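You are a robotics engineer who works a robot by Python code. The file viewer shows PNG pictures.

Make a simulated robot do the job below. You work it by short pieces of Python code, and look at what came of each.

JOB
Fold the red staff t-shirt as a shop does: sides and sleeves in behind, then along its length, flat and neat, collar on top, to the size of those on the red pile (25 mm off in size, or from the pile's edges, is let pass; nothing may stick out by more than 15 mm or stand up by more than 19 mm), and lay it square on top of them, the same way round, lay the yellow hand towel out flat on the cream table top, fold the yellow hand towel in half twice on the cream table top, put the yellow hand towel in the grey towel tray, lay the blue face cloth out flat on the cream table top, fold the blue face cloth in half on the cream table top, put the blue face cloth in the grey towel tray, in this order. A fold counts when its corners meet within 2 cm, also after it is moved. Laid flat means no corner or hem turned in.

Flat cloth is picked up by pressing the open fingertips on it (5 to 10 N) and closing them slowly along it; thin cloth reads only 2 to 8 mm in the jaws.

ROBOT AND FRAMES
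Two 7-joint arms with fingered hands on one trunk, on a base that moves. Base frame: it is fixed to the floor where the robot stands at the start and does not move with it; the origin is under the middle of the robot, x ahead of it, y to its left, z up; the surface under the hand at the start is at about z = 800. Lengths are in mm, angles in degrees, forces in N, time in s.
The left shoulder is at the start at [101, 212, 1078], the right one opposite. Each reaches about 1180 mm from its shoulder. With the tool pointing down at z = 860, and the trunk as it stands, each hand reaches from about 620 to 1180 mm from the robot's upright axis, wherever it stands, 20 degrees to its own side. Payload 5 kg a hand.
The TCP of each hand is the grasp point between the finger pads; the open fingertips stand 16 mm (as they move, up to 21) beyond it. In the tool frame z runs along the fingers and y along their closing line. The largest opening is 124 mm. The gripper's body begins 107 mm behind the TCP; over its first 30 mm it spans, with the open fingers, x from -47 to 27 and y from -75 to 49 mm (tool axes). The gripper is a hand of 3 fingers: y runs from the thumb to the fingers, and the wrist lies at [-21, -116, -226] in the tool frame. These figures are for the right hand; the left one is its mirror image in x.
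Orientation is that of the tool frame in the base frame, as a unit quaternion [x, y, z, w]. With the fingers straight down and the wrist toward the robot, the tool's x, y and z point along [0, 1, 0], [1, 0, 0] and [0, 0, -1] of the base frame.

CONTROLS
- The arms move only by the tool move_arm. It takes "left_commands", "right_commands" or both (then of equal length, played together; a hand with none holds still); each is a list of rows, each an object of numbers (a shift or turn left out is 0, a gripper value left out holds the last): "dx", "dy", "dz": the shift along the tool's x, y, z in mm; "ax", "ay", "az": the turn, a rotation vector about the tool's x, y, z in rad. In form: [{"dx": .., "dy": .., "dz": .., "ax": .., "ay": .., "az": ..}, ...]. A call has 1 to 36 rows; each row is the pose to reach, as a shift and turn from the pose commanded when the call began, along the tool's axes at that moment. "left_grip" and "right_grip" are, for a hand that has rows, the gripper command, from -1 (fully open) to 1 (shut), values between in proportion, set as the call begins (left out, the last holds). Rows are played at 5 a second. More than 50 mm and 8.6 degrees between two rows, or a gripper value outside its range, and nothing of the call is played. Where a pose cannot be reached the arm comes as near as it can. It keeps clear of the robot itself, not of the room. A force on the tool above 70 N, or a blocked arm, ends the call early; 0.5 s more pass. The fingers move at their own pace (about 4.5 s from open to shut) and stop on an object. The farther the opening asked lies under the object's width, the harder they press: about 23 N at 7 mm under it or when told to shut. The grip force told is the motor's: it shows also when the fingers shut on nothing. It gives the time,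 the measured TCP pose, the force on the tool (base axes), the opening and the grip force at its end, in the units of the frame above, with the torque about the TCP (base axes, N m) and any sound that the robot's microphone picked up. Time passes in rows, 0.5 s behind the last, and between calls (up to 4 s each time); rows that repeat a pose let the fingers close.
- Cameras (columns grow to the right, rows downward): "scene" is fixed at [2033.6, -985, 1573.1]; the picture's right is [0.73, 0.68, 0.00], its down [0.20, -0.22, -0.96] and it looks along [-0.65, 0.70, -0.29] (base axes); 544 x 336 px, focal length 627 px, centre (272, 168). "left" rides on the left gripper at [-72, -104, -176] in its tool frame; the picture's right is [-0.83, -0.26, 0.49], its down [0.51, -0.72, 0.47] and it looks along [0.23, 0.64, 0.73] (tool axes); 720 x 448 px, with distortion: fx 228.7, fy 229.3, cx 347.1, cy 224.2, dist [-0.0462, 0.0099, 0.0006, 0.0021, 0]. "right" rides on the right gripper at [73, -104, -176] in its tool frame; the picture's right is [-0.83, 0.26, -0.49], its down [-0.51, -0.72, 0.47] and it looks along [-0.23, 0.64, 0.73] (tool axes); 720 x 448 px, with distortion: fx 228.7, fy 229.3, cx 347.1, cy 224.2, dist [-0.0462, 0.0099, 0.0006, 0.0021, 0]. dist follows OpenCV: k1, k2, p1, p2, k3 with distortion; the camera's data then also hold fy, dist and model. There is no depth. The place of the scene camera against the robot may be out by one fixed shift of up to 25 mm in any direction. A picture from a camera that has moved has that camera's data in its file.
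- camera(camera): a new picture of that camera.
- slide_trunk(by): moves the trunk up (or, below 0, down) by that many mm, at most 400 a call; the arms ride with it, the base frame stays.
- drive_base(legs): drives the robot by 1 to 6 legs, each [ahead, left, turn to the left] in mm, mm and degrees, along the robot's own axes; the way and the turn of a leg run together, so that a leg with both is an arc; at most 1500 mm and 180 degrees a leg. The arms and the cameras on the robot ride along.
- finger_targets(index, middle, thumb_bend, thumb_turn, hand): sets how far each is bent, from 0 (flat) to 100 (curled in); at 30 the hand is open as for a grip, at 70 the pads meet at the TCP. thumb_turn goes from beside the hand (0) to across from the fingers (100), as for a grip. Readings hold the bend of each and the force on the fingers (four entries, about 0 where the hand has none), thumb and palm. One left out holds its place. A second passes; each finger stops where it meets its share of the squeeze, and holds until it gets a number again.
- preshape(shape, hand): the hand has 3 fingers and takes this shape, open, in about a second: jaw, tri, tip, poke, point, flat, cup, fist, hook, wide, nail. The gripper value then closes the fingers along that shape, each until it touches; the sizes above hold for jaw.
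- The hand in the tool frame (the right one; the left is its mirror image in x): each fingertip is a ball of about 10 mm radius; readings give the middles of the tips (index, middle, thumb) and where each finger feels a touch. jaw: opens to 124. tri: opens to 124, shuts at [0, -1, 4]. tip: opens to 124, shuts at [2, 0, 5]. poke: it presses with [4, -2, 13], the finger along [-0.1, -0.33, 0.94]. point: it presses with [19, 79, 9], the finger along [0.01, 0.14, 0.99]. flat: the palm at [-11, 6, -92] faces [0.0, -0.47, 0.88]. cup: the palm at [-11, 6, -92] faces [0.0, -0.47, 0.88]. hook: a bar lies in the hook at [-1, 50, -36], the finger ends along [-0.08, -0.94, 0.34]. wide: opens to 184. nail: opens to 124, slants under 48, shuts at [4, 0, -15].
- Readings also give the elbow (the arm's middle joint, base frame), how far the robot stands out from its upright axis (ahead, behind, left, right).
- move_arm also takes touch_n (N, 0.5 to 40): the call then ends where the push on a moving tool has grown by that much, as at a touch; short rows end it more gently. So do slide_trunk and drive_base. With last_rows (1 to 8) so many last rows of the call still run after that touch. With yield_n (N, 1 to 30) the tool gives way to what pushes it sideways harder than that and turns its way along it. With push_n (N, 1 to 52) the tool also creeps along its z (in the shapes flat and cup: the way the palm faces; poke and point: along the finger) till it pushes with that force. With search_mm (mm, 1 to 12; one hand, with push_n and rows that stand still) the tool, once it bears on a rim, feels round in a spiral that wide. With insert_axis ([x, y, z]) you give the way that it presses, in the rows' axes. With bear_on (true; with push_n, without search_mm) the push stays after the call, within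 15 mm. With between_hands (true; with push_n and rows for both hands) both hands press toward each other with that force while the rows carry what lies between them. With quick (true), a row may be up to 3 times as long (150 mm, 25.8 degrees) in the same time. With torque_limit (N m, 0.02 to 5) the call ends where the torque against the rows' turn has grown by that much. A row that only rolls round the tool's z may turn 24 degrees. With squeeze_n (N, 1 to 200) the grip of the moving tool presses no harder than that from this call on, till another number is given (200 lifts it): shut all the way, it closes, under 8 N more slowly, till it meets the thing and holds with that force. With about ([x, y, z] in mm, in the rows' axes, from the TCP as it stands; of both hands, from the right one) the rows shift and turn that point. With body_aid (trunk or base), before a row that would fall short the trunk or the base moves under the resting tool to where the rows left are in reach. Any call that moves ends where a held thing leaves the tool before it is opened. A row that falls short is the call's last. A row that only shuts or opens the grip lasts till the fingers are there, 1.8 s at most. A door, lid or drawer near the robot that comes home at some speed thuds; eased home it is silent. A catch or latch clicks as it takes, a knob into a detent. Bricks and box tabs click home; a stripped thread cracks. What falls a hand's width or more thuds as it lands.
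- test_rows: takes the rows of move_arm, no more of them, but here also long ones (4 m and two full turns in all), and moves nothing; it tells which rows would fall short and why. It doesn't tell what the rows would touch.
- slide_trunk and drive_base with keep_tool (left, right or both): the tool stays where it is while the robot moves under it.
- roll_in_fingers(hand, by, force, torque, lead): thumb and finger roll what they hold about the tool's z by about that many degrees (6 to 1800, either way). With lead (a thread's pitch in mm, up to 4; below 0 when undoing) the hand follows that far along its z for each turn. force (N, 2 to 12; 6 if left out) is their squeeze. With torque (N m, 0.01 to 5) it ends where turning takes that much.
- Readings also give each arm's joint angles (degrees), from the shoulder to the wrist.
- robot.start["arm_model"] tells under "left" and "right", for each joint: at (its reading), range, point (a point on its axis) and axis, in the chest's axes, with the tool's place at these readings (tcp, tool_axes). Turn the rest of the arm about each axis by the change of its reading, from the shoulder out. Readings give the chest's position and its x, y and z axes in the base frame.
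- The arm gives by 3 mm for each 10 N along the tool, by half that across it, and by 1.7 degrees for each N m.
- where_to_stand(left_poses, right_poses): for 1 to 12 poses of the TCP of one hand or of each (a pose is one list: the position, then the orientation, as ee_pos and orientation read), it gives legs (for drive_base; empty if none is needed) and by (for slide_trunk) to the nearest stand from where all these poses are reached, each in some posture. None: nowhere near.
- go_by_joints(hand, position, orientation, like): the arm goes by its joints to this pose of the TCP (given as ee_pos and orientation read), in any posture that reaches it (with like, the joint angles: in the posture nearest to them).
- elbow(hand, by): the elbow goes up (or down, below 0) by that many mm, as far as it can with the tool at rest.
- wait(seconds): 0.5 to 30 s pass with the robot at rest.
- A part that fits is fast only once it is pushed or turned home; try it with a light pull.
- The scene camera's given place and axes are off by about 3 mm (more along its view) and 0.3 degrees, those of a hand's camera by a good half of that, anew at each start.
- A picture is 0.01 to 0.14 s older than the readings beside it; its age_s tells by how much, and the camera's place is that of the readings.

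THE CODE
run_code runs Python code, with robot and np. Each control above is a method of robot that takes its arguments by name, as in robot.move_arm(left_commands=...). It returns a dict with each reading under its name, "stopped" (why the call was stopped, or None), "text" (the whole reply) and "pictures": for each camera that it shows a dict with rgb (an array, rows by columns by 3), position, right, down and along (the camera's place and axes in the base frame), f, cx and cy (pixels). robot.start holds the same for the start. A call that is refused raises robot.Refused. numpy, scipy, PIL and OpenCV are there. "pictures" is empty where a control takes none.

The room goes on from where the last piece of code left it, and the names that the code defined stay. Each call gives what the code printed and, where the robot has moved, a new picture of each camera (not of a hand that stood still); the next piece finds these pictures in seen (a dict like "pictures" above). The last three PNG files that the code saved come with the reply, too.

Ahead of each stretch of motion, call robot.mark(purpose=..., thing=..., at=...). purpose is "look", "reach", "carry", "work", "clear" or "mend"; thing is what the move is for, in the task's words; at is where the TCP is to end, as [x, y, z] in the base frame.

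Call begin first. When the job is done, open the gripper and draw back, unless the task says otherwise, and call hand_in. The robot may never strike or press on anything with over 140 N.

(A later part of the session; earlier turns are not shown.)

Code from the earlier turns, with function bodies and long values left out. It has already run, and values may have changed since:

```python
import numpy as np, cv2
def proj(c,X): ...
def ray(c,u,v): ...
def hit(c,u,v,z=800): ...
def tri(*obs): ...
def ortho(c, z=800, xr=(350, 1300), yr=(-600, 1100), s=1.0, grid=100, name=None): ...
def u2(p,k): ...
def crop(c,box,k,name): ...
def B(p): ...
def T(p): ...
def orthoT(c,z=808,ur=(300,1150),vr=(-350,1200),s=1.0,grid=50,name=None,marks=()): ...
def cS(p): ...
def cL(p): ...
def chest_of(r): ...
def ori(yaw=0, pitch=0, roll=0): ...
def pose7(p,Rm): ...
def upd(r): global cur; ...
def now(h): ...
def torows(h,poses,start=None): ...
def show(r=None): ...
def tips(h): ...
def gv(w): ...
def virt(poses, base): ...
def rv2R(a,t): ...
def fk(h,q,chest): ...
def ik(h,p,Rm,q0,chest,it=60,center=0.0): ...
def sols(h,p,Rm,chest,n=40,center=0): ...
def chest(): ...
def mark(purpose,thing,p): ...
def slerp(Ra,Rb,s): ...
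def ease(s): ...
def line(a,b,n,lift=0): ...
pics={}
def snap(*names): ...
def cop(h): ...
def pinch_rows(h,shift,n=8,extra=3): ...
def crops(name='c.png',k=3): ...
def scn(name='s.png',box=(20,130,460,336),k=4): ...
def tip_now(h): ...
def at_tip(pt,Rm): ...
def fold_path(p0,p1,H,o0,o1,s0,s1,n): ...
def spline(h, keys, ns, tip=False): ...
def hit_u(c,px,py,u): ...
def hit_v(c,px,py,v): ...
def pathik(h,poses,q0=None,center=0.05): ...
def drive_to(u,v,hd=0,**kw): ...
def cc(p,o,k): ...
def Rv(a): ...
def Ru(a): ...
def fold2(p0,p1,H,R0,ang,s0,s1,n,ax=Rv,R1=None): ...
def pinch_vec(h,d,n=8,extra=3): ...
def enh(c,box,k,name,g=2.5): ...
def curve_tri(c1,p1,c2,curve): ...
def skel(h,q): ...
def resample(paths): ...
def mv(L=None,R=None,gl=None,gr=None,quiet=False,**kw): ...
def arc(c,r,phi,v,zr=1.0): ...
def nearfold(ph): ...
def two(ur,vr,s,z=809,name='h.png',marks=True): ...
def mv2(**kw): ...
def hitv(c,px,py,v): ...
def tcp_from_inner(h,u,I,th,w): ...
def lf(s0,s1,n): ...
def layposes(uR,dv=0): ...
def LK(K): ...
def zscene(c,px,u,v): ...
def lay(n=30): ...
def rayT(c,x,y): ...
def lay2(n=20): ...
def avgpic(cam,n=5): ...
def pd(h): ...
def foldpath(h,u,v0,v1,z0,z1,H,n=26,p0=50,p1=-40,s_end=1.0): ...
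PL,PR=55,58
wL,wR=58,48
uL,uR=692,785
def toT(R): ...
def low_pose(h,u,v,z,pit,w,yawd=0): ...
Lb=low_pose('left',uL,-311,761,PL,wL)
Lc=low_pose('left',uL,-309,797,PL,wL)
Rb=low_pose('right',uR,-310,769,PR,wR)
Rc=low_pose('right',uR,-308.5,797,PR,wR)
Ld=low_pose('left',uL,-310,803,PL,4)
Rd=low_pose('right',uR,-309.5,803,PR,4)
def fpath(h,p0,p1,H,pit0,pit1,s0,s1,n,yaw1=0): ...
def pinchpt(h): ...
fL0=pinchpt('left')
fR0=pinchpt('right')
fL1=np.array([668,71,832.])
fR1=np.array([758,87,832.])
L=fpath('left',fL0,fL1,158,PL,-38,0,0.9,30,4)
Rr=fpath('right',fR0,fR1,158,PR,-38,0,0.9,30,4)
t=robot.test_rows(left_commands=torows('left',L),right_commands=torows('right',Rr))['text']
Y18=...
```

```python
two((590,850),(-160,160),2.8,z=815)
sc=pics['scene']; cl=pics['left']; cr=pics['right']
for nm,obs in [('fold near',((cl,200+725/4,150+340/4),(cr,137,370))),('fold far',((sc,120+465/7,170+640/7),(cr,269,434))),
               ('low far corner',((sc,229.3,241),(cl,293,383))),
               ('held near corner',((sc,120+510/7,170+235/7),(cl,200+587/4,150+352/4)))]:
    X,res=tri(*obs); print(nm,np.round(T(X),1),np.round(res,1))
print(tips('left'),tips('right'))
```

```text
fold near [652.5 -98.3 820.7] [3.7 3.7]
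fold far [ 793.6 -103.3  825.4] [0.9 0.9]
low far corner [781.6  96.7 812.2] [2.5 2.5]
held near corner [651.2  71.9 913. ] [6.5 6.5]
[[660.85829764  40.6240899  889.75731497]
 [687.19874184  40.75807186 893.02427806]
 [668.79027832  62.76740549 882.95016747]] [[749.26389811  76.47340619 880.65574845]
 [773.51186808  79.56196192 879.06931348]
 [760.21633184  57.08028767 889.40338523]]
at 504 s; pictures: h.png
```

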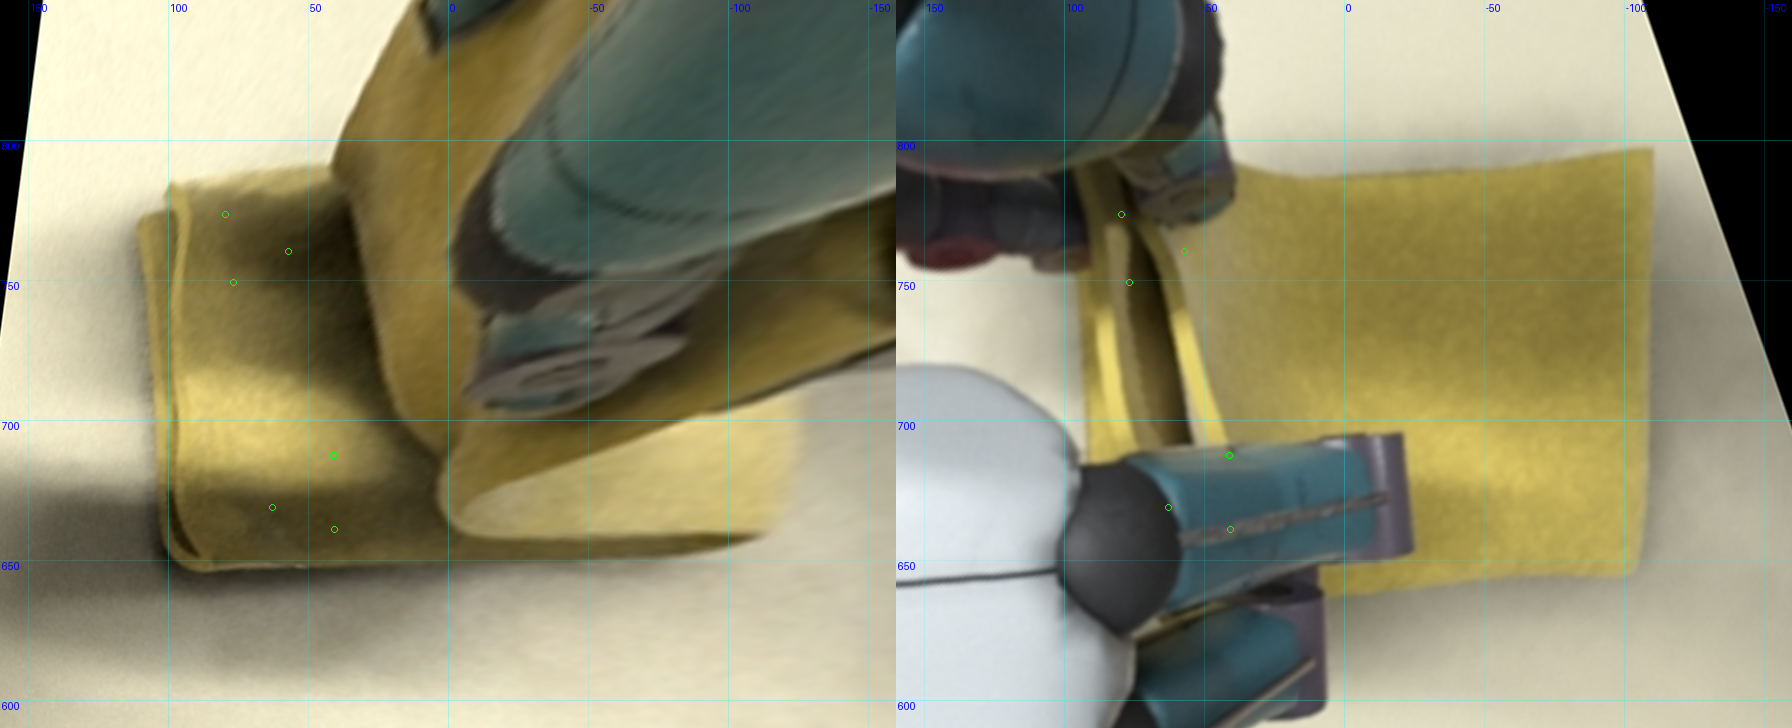

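```python
def pinch_off(h):
    t_=tips(h); c=(t_[2]+0.65*t_[0]+0.35*t_[1])/2; p,R=now(h); return toT(R).T@(c-p)
oL,oR=pinch_off('left'),pinch_off('right'); print(oL,oR)
RLe=ori(-86,40); RRe=ori(94,-40)
tL=np.array([666,69,837.])-toT(RLe)@(oL*[0,1,1]); tR=np.array([754,82,837.])-toT(RRe)@(oR*[0,1,1])
L=spline('left',[(tL,RLe)],[8]); Rr=spline('right',[(tR,RRe)],[8])
t=robot.test_rows(left_commands=torows('left',L),right_commands=torows('right',Rr))['text']; print(t[:300])
if t.startswith('every'):
    mv2(L=L,R=Rr)
    snap(); print(tips('left'),tips('right'))
    crop(pics['left'],(200,150,480,380),4,'a.png'); crop(pics['right'],(100,150,420,448),3,'b.png'); crop(pics['scene'],(130,190,260,280),9,'c.png')
```

```text
[-0.0475 12.4075  3.1825] [  0.38   -12.7325   3.8875]
every row is in reach
left fingertips at the last pose, as now bent (base frame): [[645.0, 141.0, 842.0], [670.0, 144.0, 844.0], [650.0, 163.0, 830.0]]
right fingertips at the last pose, as now bent (base frame): [[727.0, 182.0, 830.0], [751.0, 188.0, 828.0], [740.0, 167.0, 843.0]]
t 506.0 stopped: None
  left [664.7  80.8 831. ] F [-0.7, -0.1, -1.3] w 12.0 g 14.2 q [52, 50, -41, 88, 134, -61, -90] elb [ 258.  464. 1002.]
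  right [753.   93.9 831.4] F [0.4, 0.1, 1.3] w 0.0 g 13.7 q [99, -7, -92, 54, 76, -84, -32] elb [ 534. -217. 1152.]
[[656.89450166  58.82872751 841.2225561 ]
 [683.18640254  59.80273012 844.72930197]
 [664.93217032  79.9902366  831.06300812]] [[743.79860857  89.61512821 830.53611527]
 [768.04409462  92.7225002  828.94846131]
 [754.73044296  72.5274235  843.22766144]]
at 506 s; pictures: scene, right, left, a.png, b.png, c.png
```

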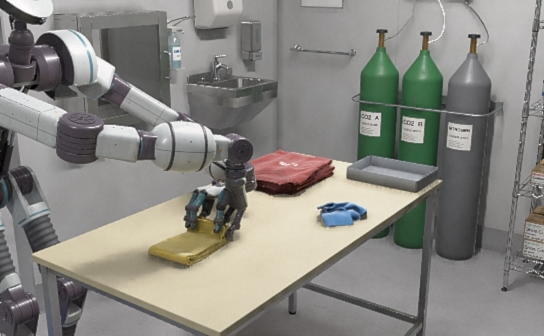

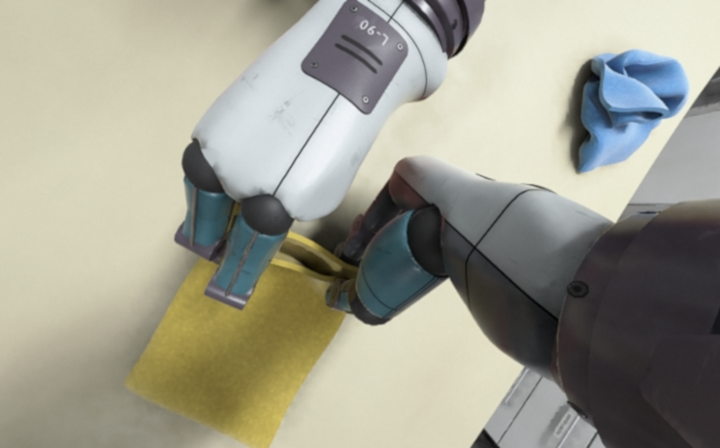

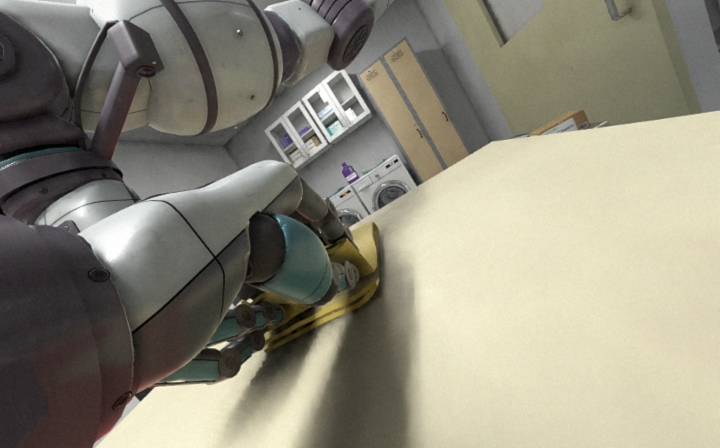

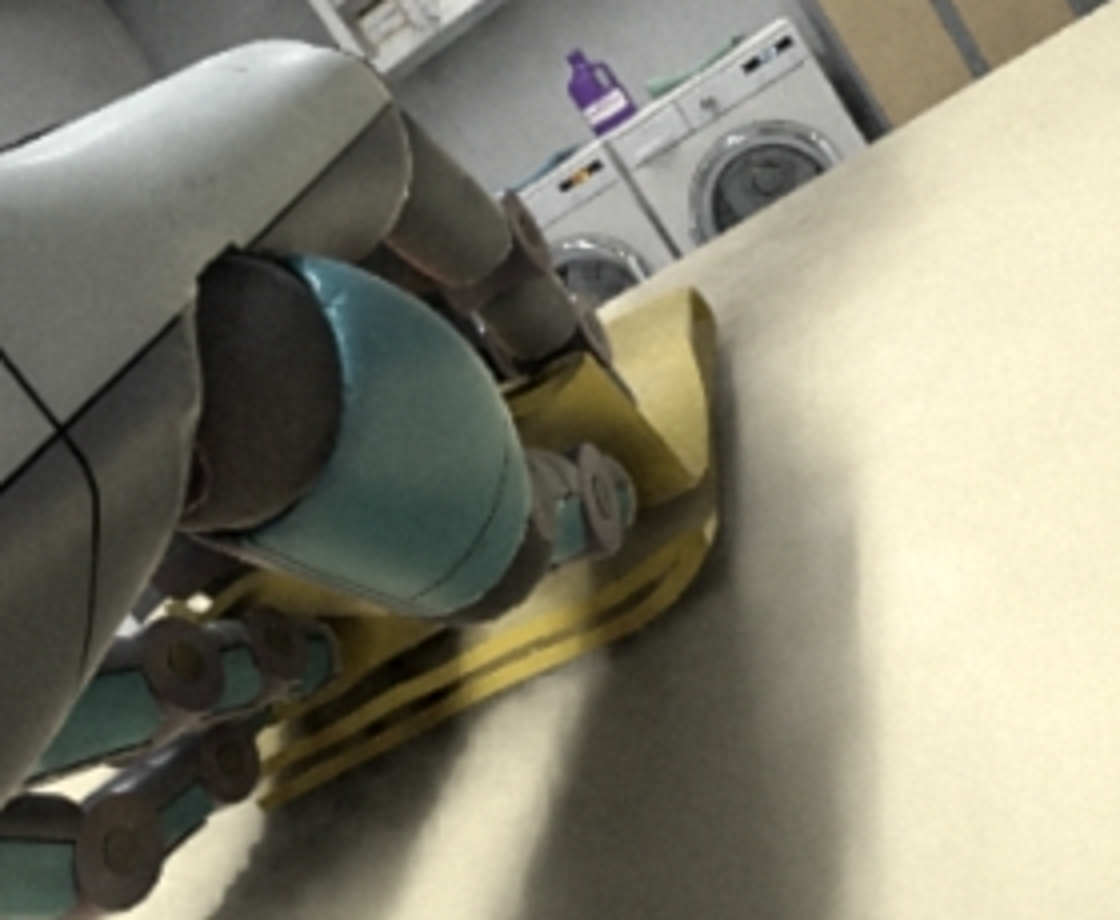

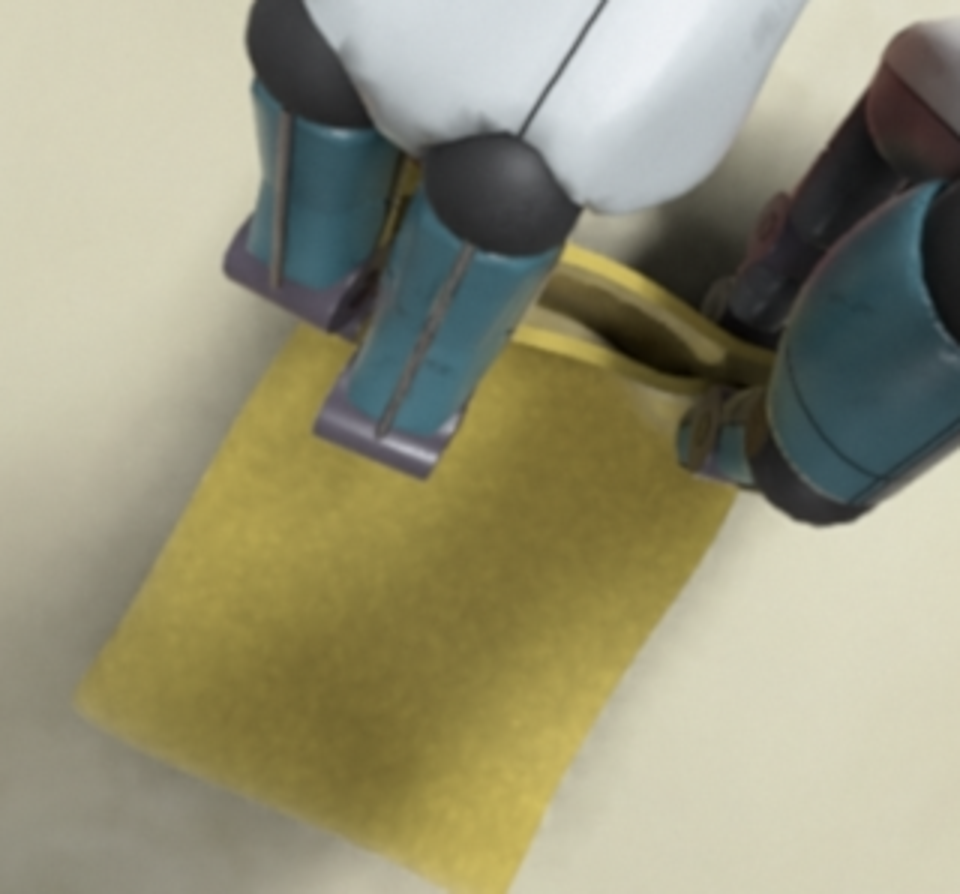

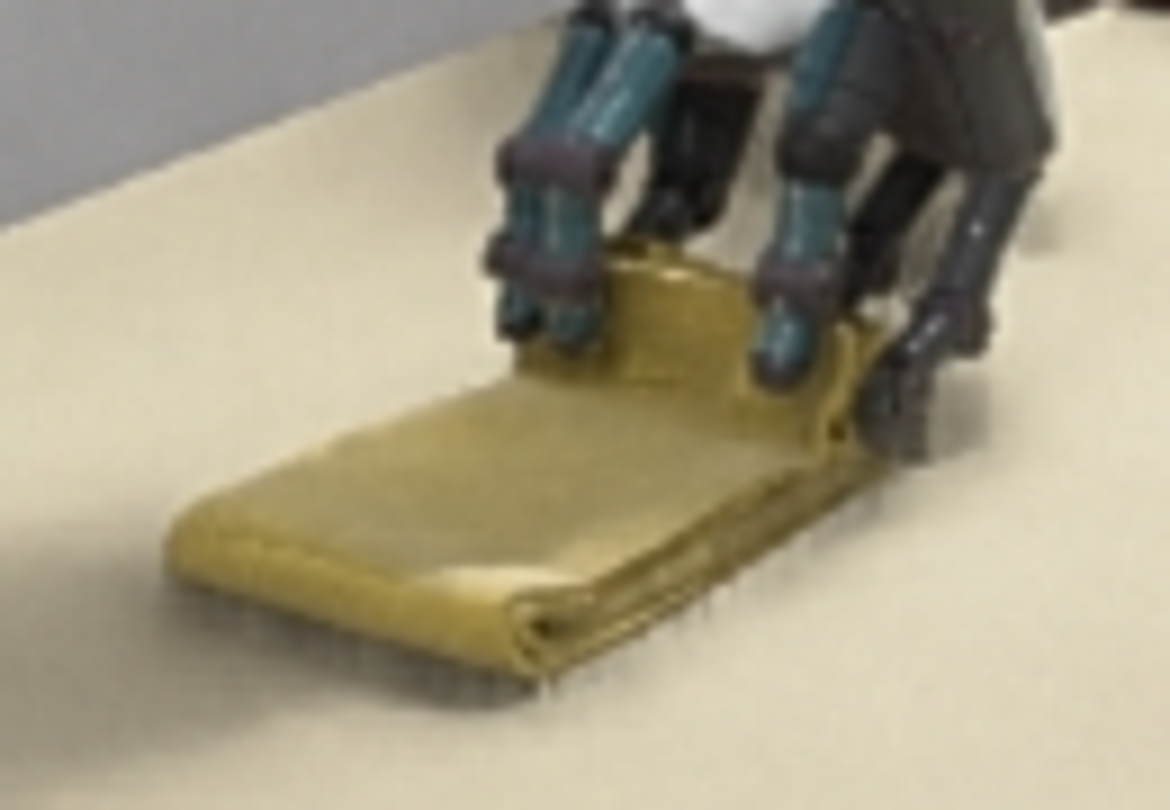

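```python
sc=pics['scene']; cl=pics['left']; cr=pics['right']
for nm,obs in [('kink near',((cl,375.5,270),(sc,187.8,232))),('held near corner',((sc,130+605/9,190+250/9),(cl,200+587/4,150+352/4))),
               ('fold near',((cl,200+693/4,150+290/4),(cr,100+78/3,150+700/3))),('low fold corner',((cl,200+712/4,150+545/4),(Y18['left'],200+825/4,150+735/4))),
               ('low far corner',((cl,200+262/4,150+800/4),(Y18['left'],298,390)))]:
    X,res=tri(*obs); print(nm,np.round(T(X),1),np.round(res,1))
two((590,850),(-160,160),2.8,z=818)
```

```text
kink near [642.8  65.2 815.5] [2.9 2.9]
held near corner [646.1  95.4 858.6] [6. 6.]
fold near [651.6 -92.2 823.1] [3.5 3.5]
low fold corner [648.6  83.3 806. ] [2.4 2.4]
low far corner [783.  101.  803.5] [0.2 0.2]
at 506 s; pictures: h.png
```

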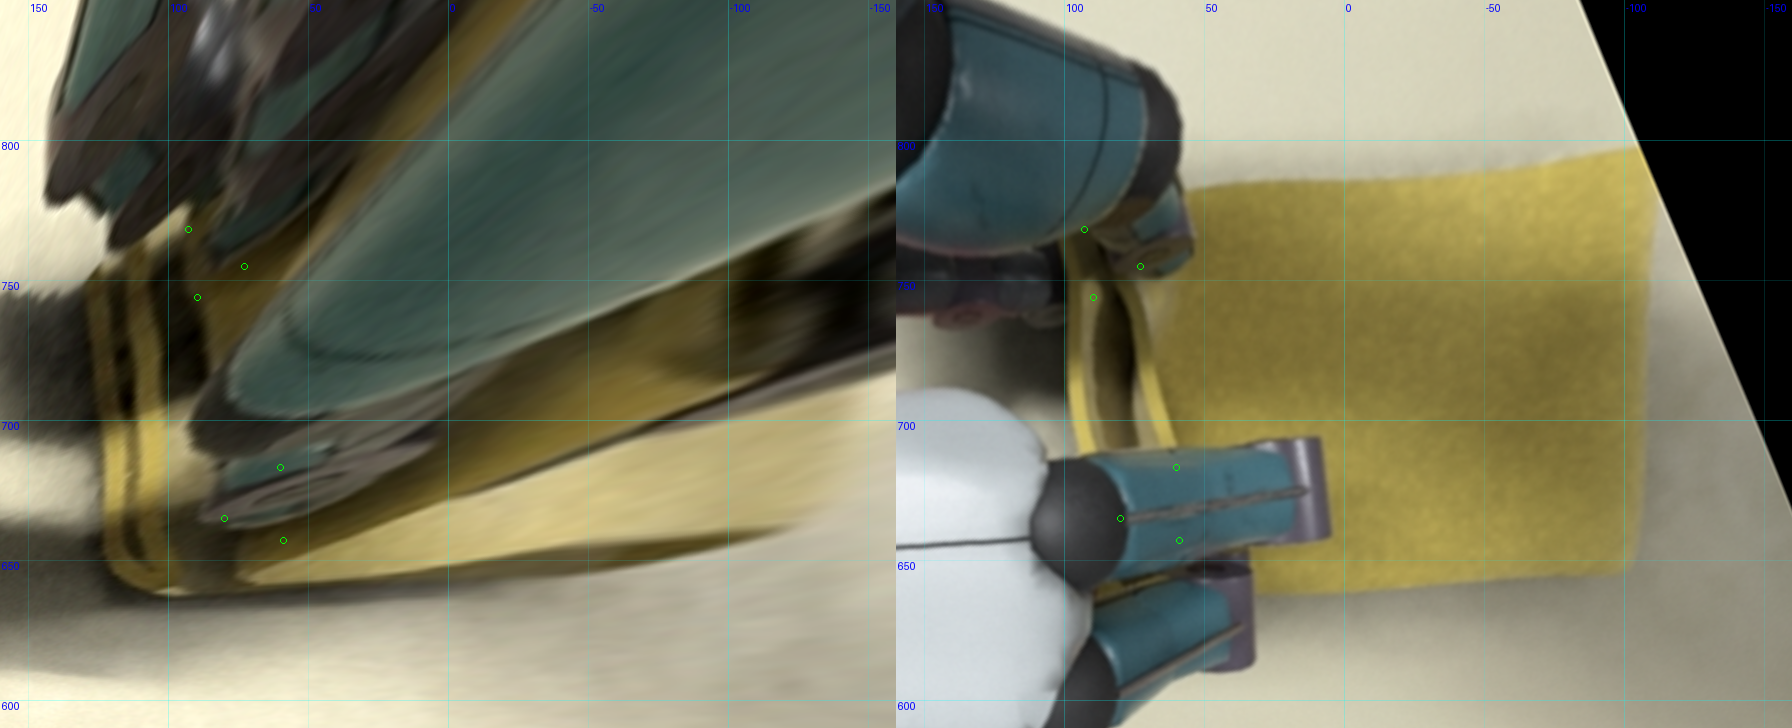

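```python
pl,_=now('left'); pr,_=now('right')
ks=[(np.array([0,-30,38.]),-28),(np.array([0,-66,62.]),-18)]
L=spline('left',[(pl+d,ori(-86,-a)) for d,a in ks],[4,4]); Rr=spline('right',[(pr+d,ori(94,a)) for d,a in ks],[4,4])
mv2(L=L,R=Rr)
snap(); crop(pics['scene'],(130,190,260,280),9,'a.png')
sc=pics['scene']; cl=pics['left']; cr=pics['right']
two((590,850),(-160,160),2.8,z=818)
```

```text
t 508.0 stopped: None
  left [665.3  15.  893.1] F [-0.4, -0.2, -0.8] w 11.8 g 14.1 q [69, 52, -55, 103, 108, -56, -57] elb [ 324.  469. 1067.]
  right [753.1  27.4 893. ] F [0.3, 0.3, 0.8] w 0.0 g 13.6 q [97, 12, -81, 76, 83, -75, -34] elb [ 536. -382. 1145.]
at 508 s; pictures: scene, right, left, a.png, h.png
```

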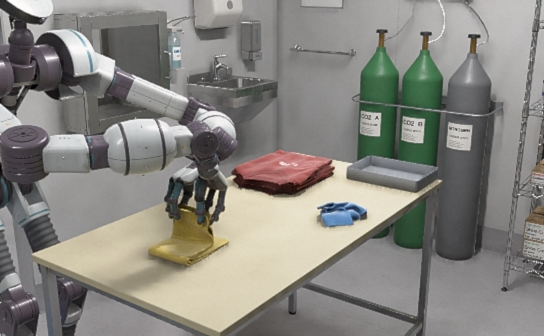

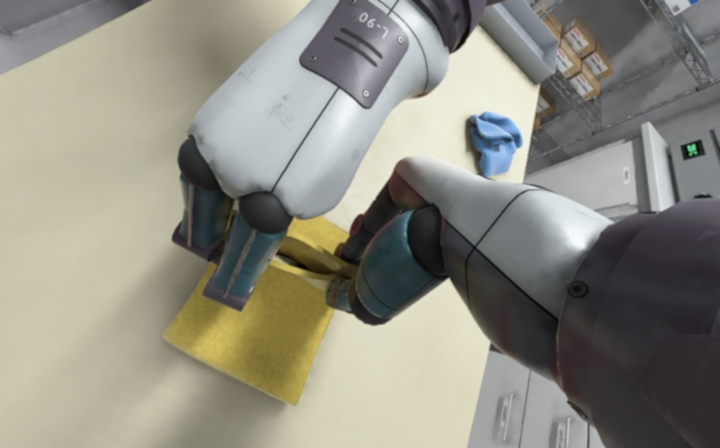

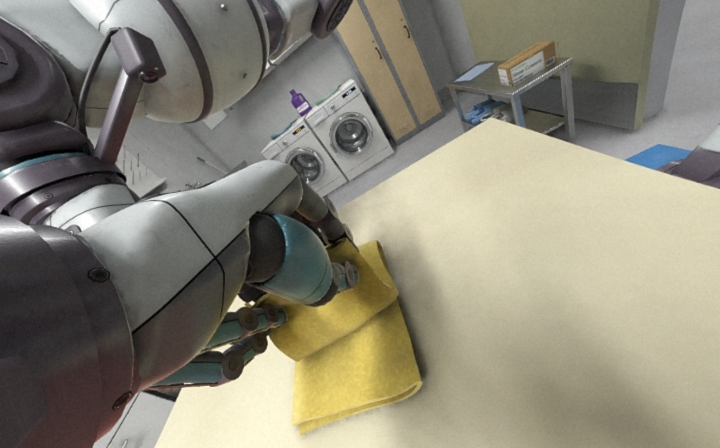

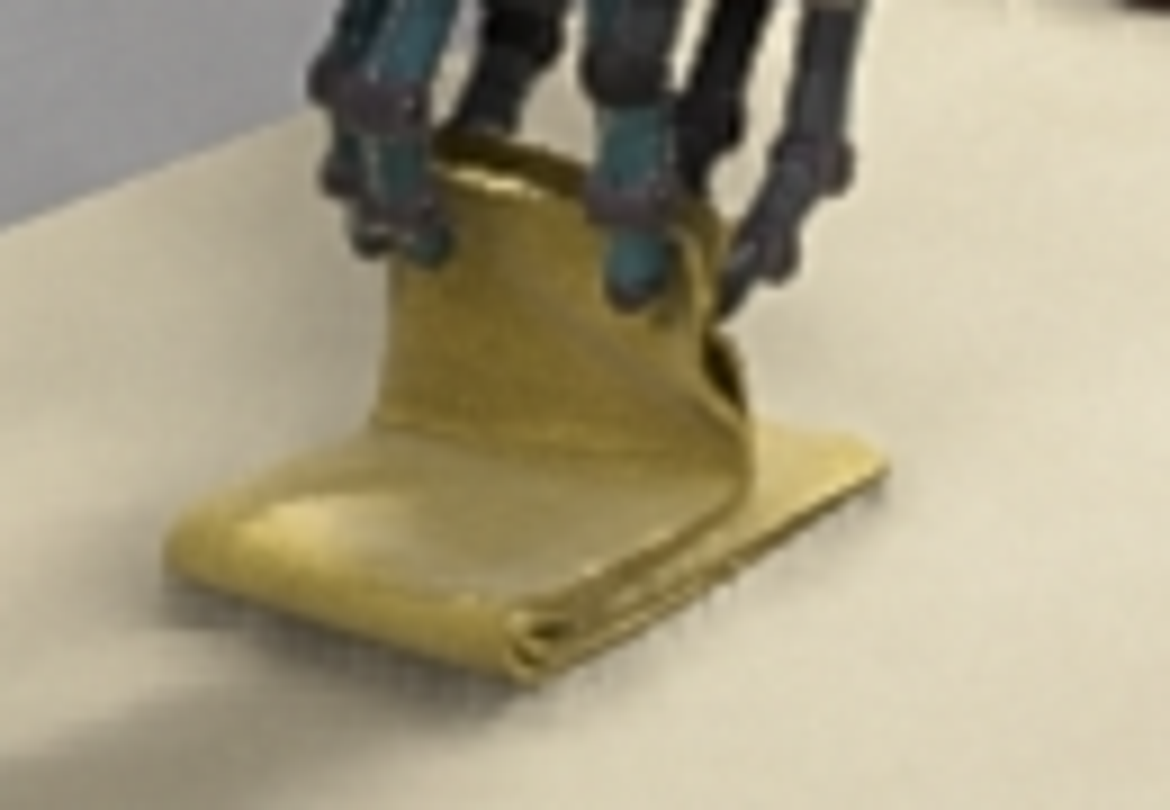

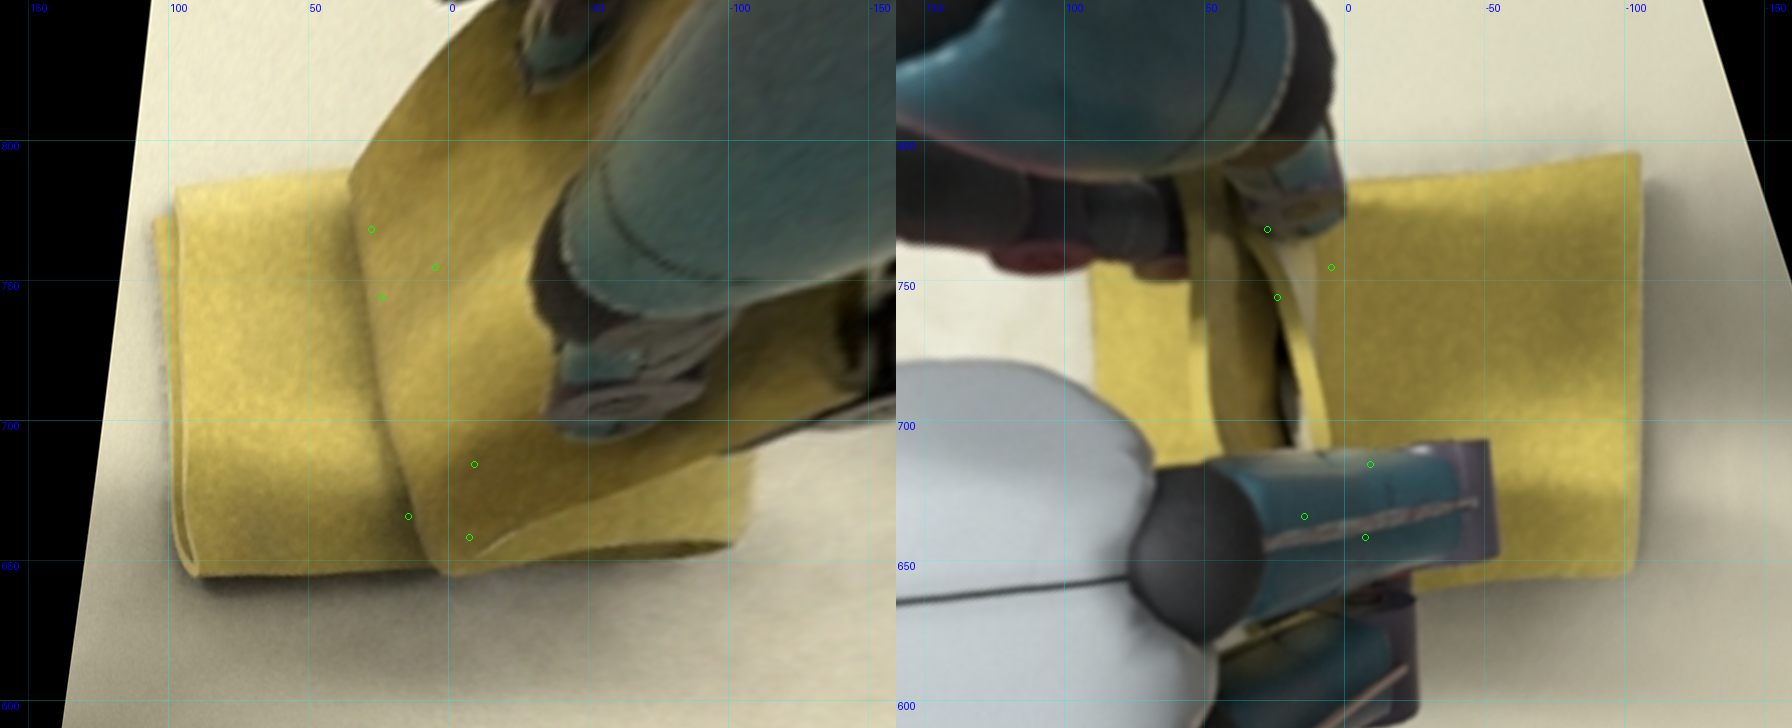

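```python
def pp(h,v,z,pit,u=None):
    R=ori(-86,-pit) if h=='left' else ori(94,pit)
    o=(oL if h=='left' else oR)*[0,1,1]
    if u is None: u=(666 if h=='left' else 754)+ (52-v)*0.055
    return (np.array([u,v+(0 if h=='left' else 13),z])-toT(R)@o,R)
ks=[(-55,955,-8),(-118,988,5)]
L=spline('left',[pp('left',*k) for k in ks],[5,5]); Rr=spline('right',[pp('right',k[0]-3,k[1]+5,k[2]) for k in ks],[5,5])
mv2(L=L,R=Rr)
snap(); crop(pics['scene'],(120,150,260,280),7,'a.png')
ks=[(-70,948,-10),(-15,896,-24)]
L=spline('left',[pp('left',*k) for k in ks],[5,5]); Rr=spline('right',[pp('right',k[0]-2,k[1]+2,k[2]) for k in ks],[5,5])
mv2(L=L,R=Rr)
snap(); crop(pics['scene'],(130,190,260,280),9,'b.png')
two((590,850),(-160,160),2.8,z=818)
```

```text
t 510.5 stopped: None
  left [ 674.2 -105.9  991.8] F [0.5, -0.6, -0.3] w 12.0 g 14.3 q [92, 36, -67, 104, 87, -74, -23] elb [ 466.  361. 1135.]
  right [762.2 -95.6 998.1] F [-0.1, 0.4, 0.5] w 0.0 g 13.7 q [92, 31, -65, 86, 100, -72, -47] elb [ 482. -534. 1134.]
t 513.3 stopped: None
  left [668.6  -2.7 894. ] F [-0.7, -0.5, -1.2] w 11.8 g 14.4 q [66, 50, -52, 101, 112, -54, -62] elb [ 320.  459. 1045.]
  right [756.8   9.9 896.5] F [0.0, -0.1, 0.7] w 0.0 g 13.9 q [99, 12, -83, 75, 82, -79, -33] elb [ 541. -378. 1157.]
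at 513 s; pictures: scene, right, left, a.png, b.png, h.png
```

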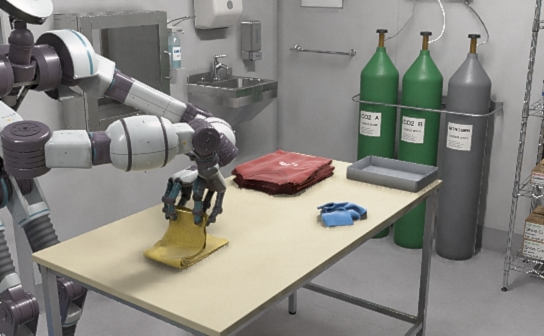

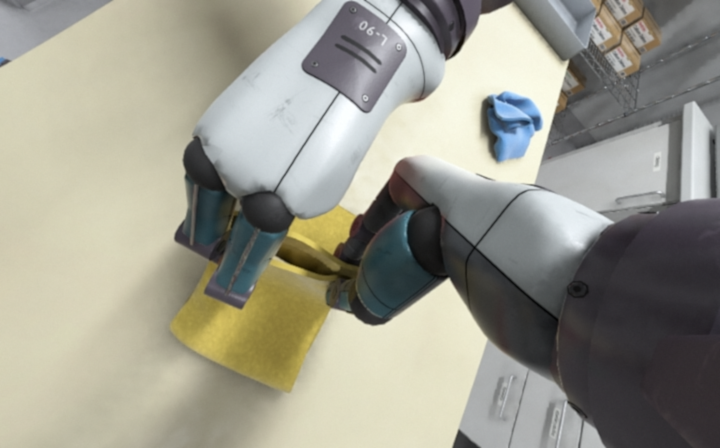

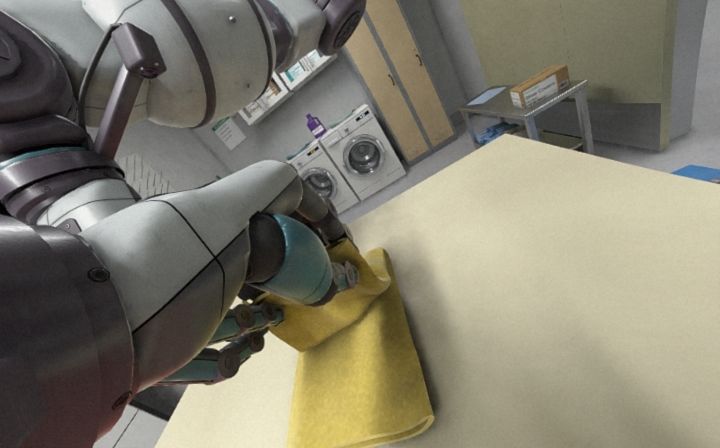

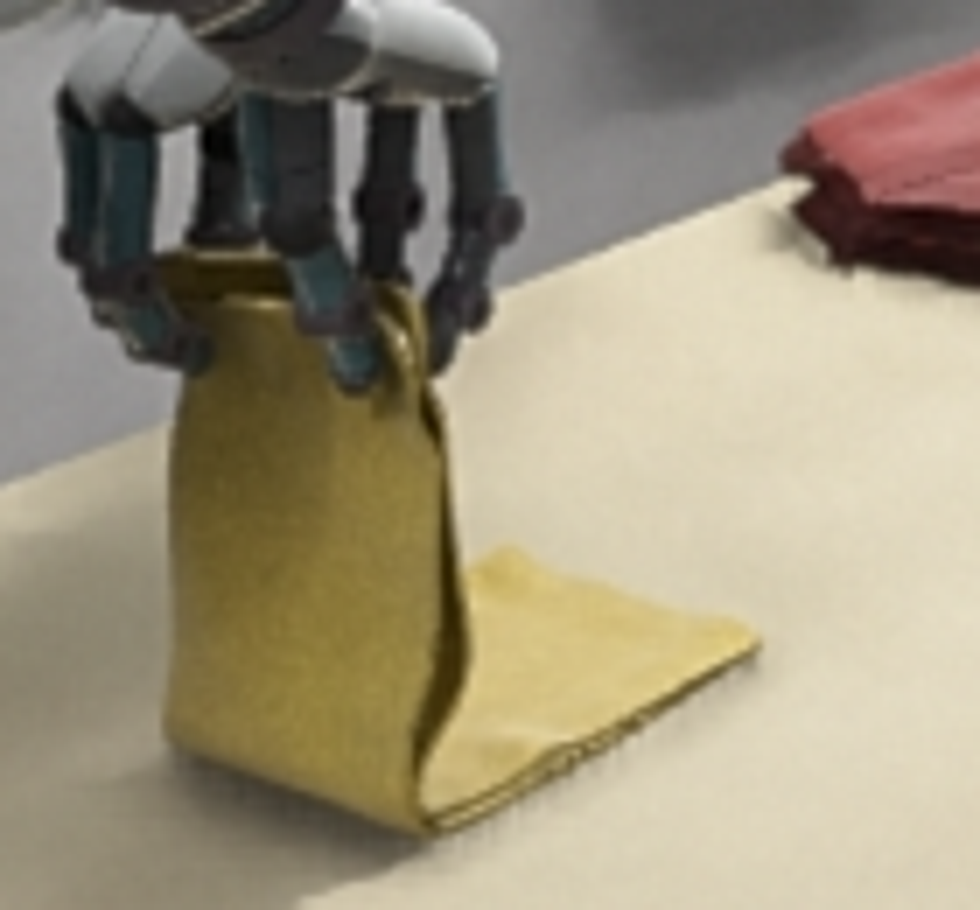

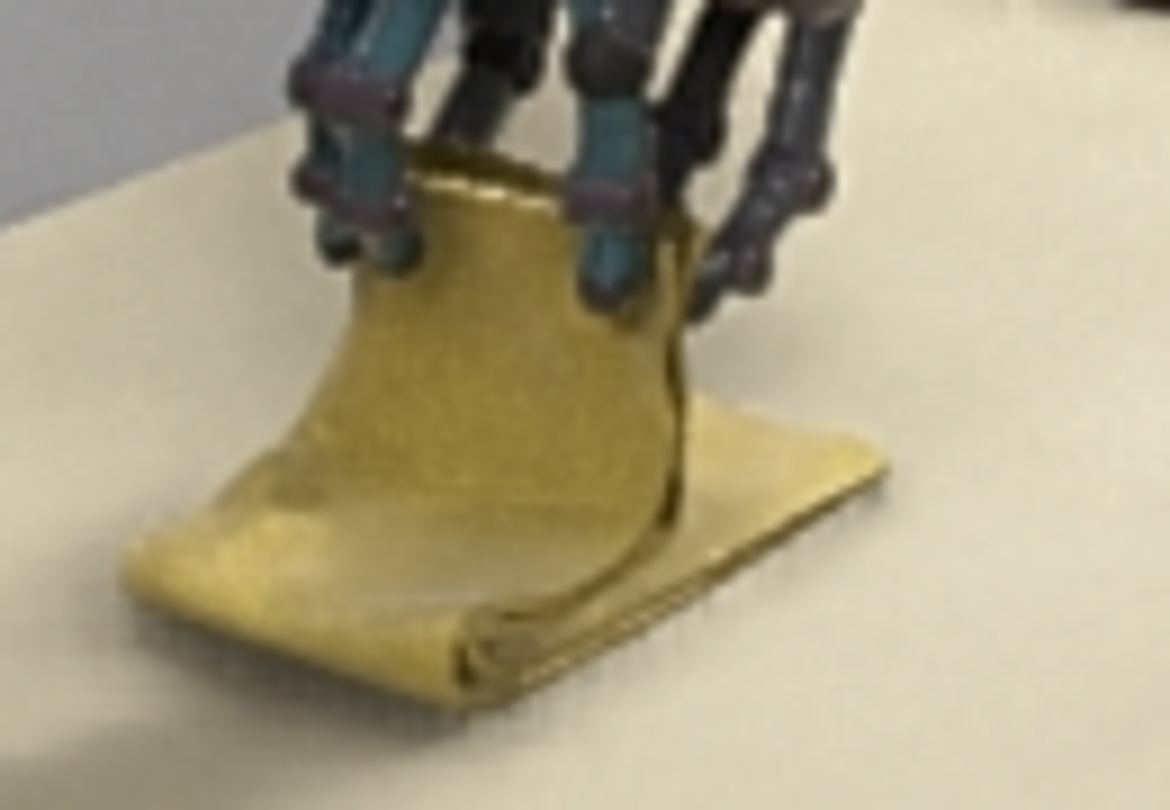

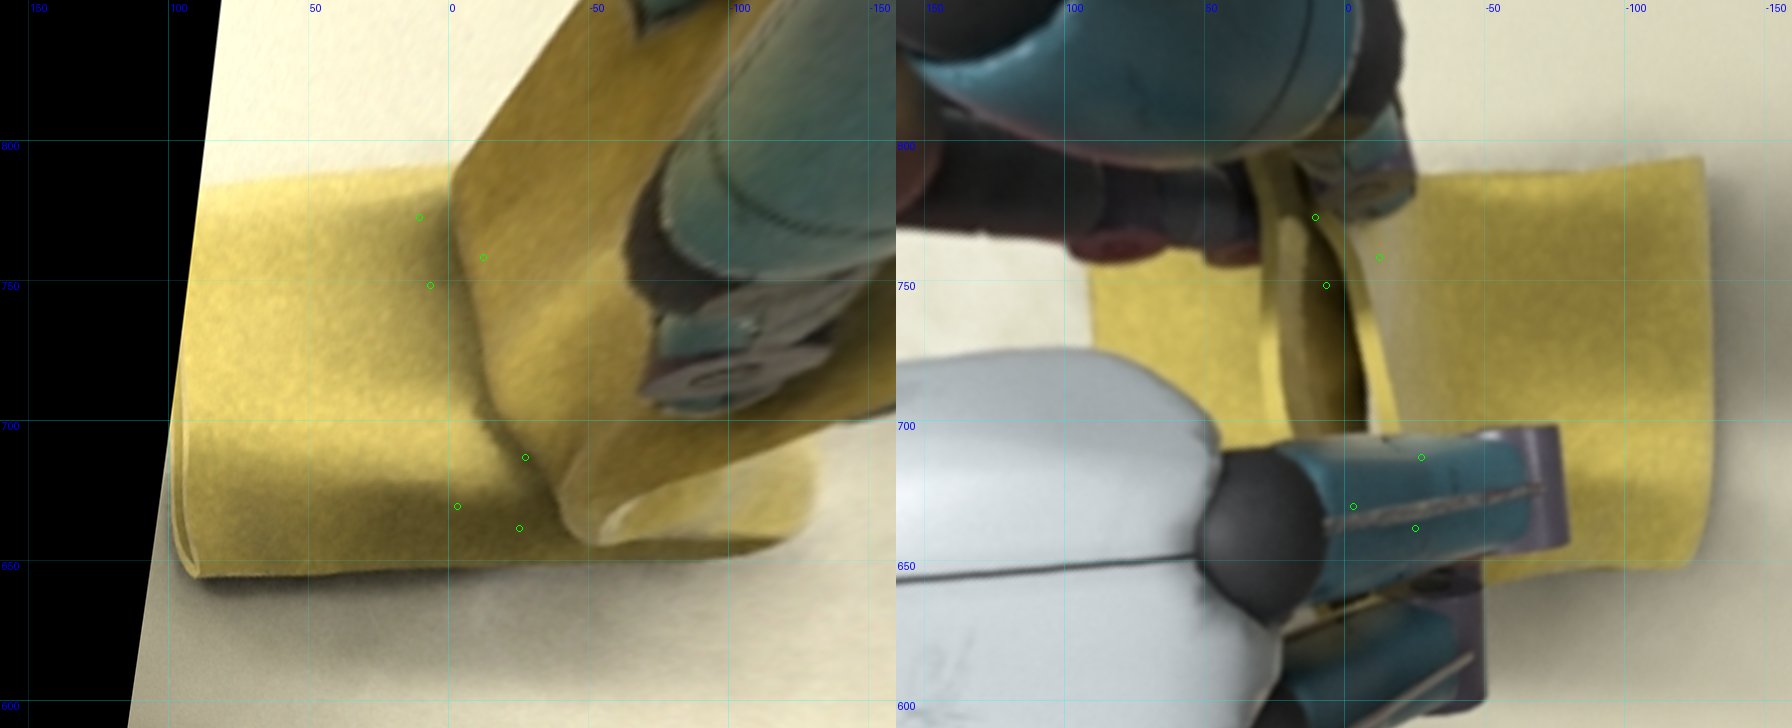

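```python
ks=[(24,858,-34),(52,837,-40)]
L=spline('left',[pp('left',*k) for k in ks],[4,5]); Rr=spline('right',[pp('right',*k) for k in ks],[4,5])
mv2(L=L,R=Rr)
snap(); crop(pics['scene'],(130,190,260,280),9,'b.png'); crop(pics['left'],(200,150,480,380),4,'a.png')
two((590,850),(-160,160),2.8,z=818)
```

```text
t 515.4 stopped: None
  left [664.4  63.5 831.6] F [-0.9, -0.1, -1.3] w 11.8 g 14.6 q [52, 50, -42, 90, 132, -60, -89] elb [261. 459. 996.]
  right [752.7  77.  831.7] F [0.5, -0.2, 0.9] w 0.0 g 14.1 q [98, -5, -91, 56, 75, -85, -32] elb [ 537. -236. 1148.]
at 515 s; pictures: scene, right, left, b.png, a.png, h.png
```

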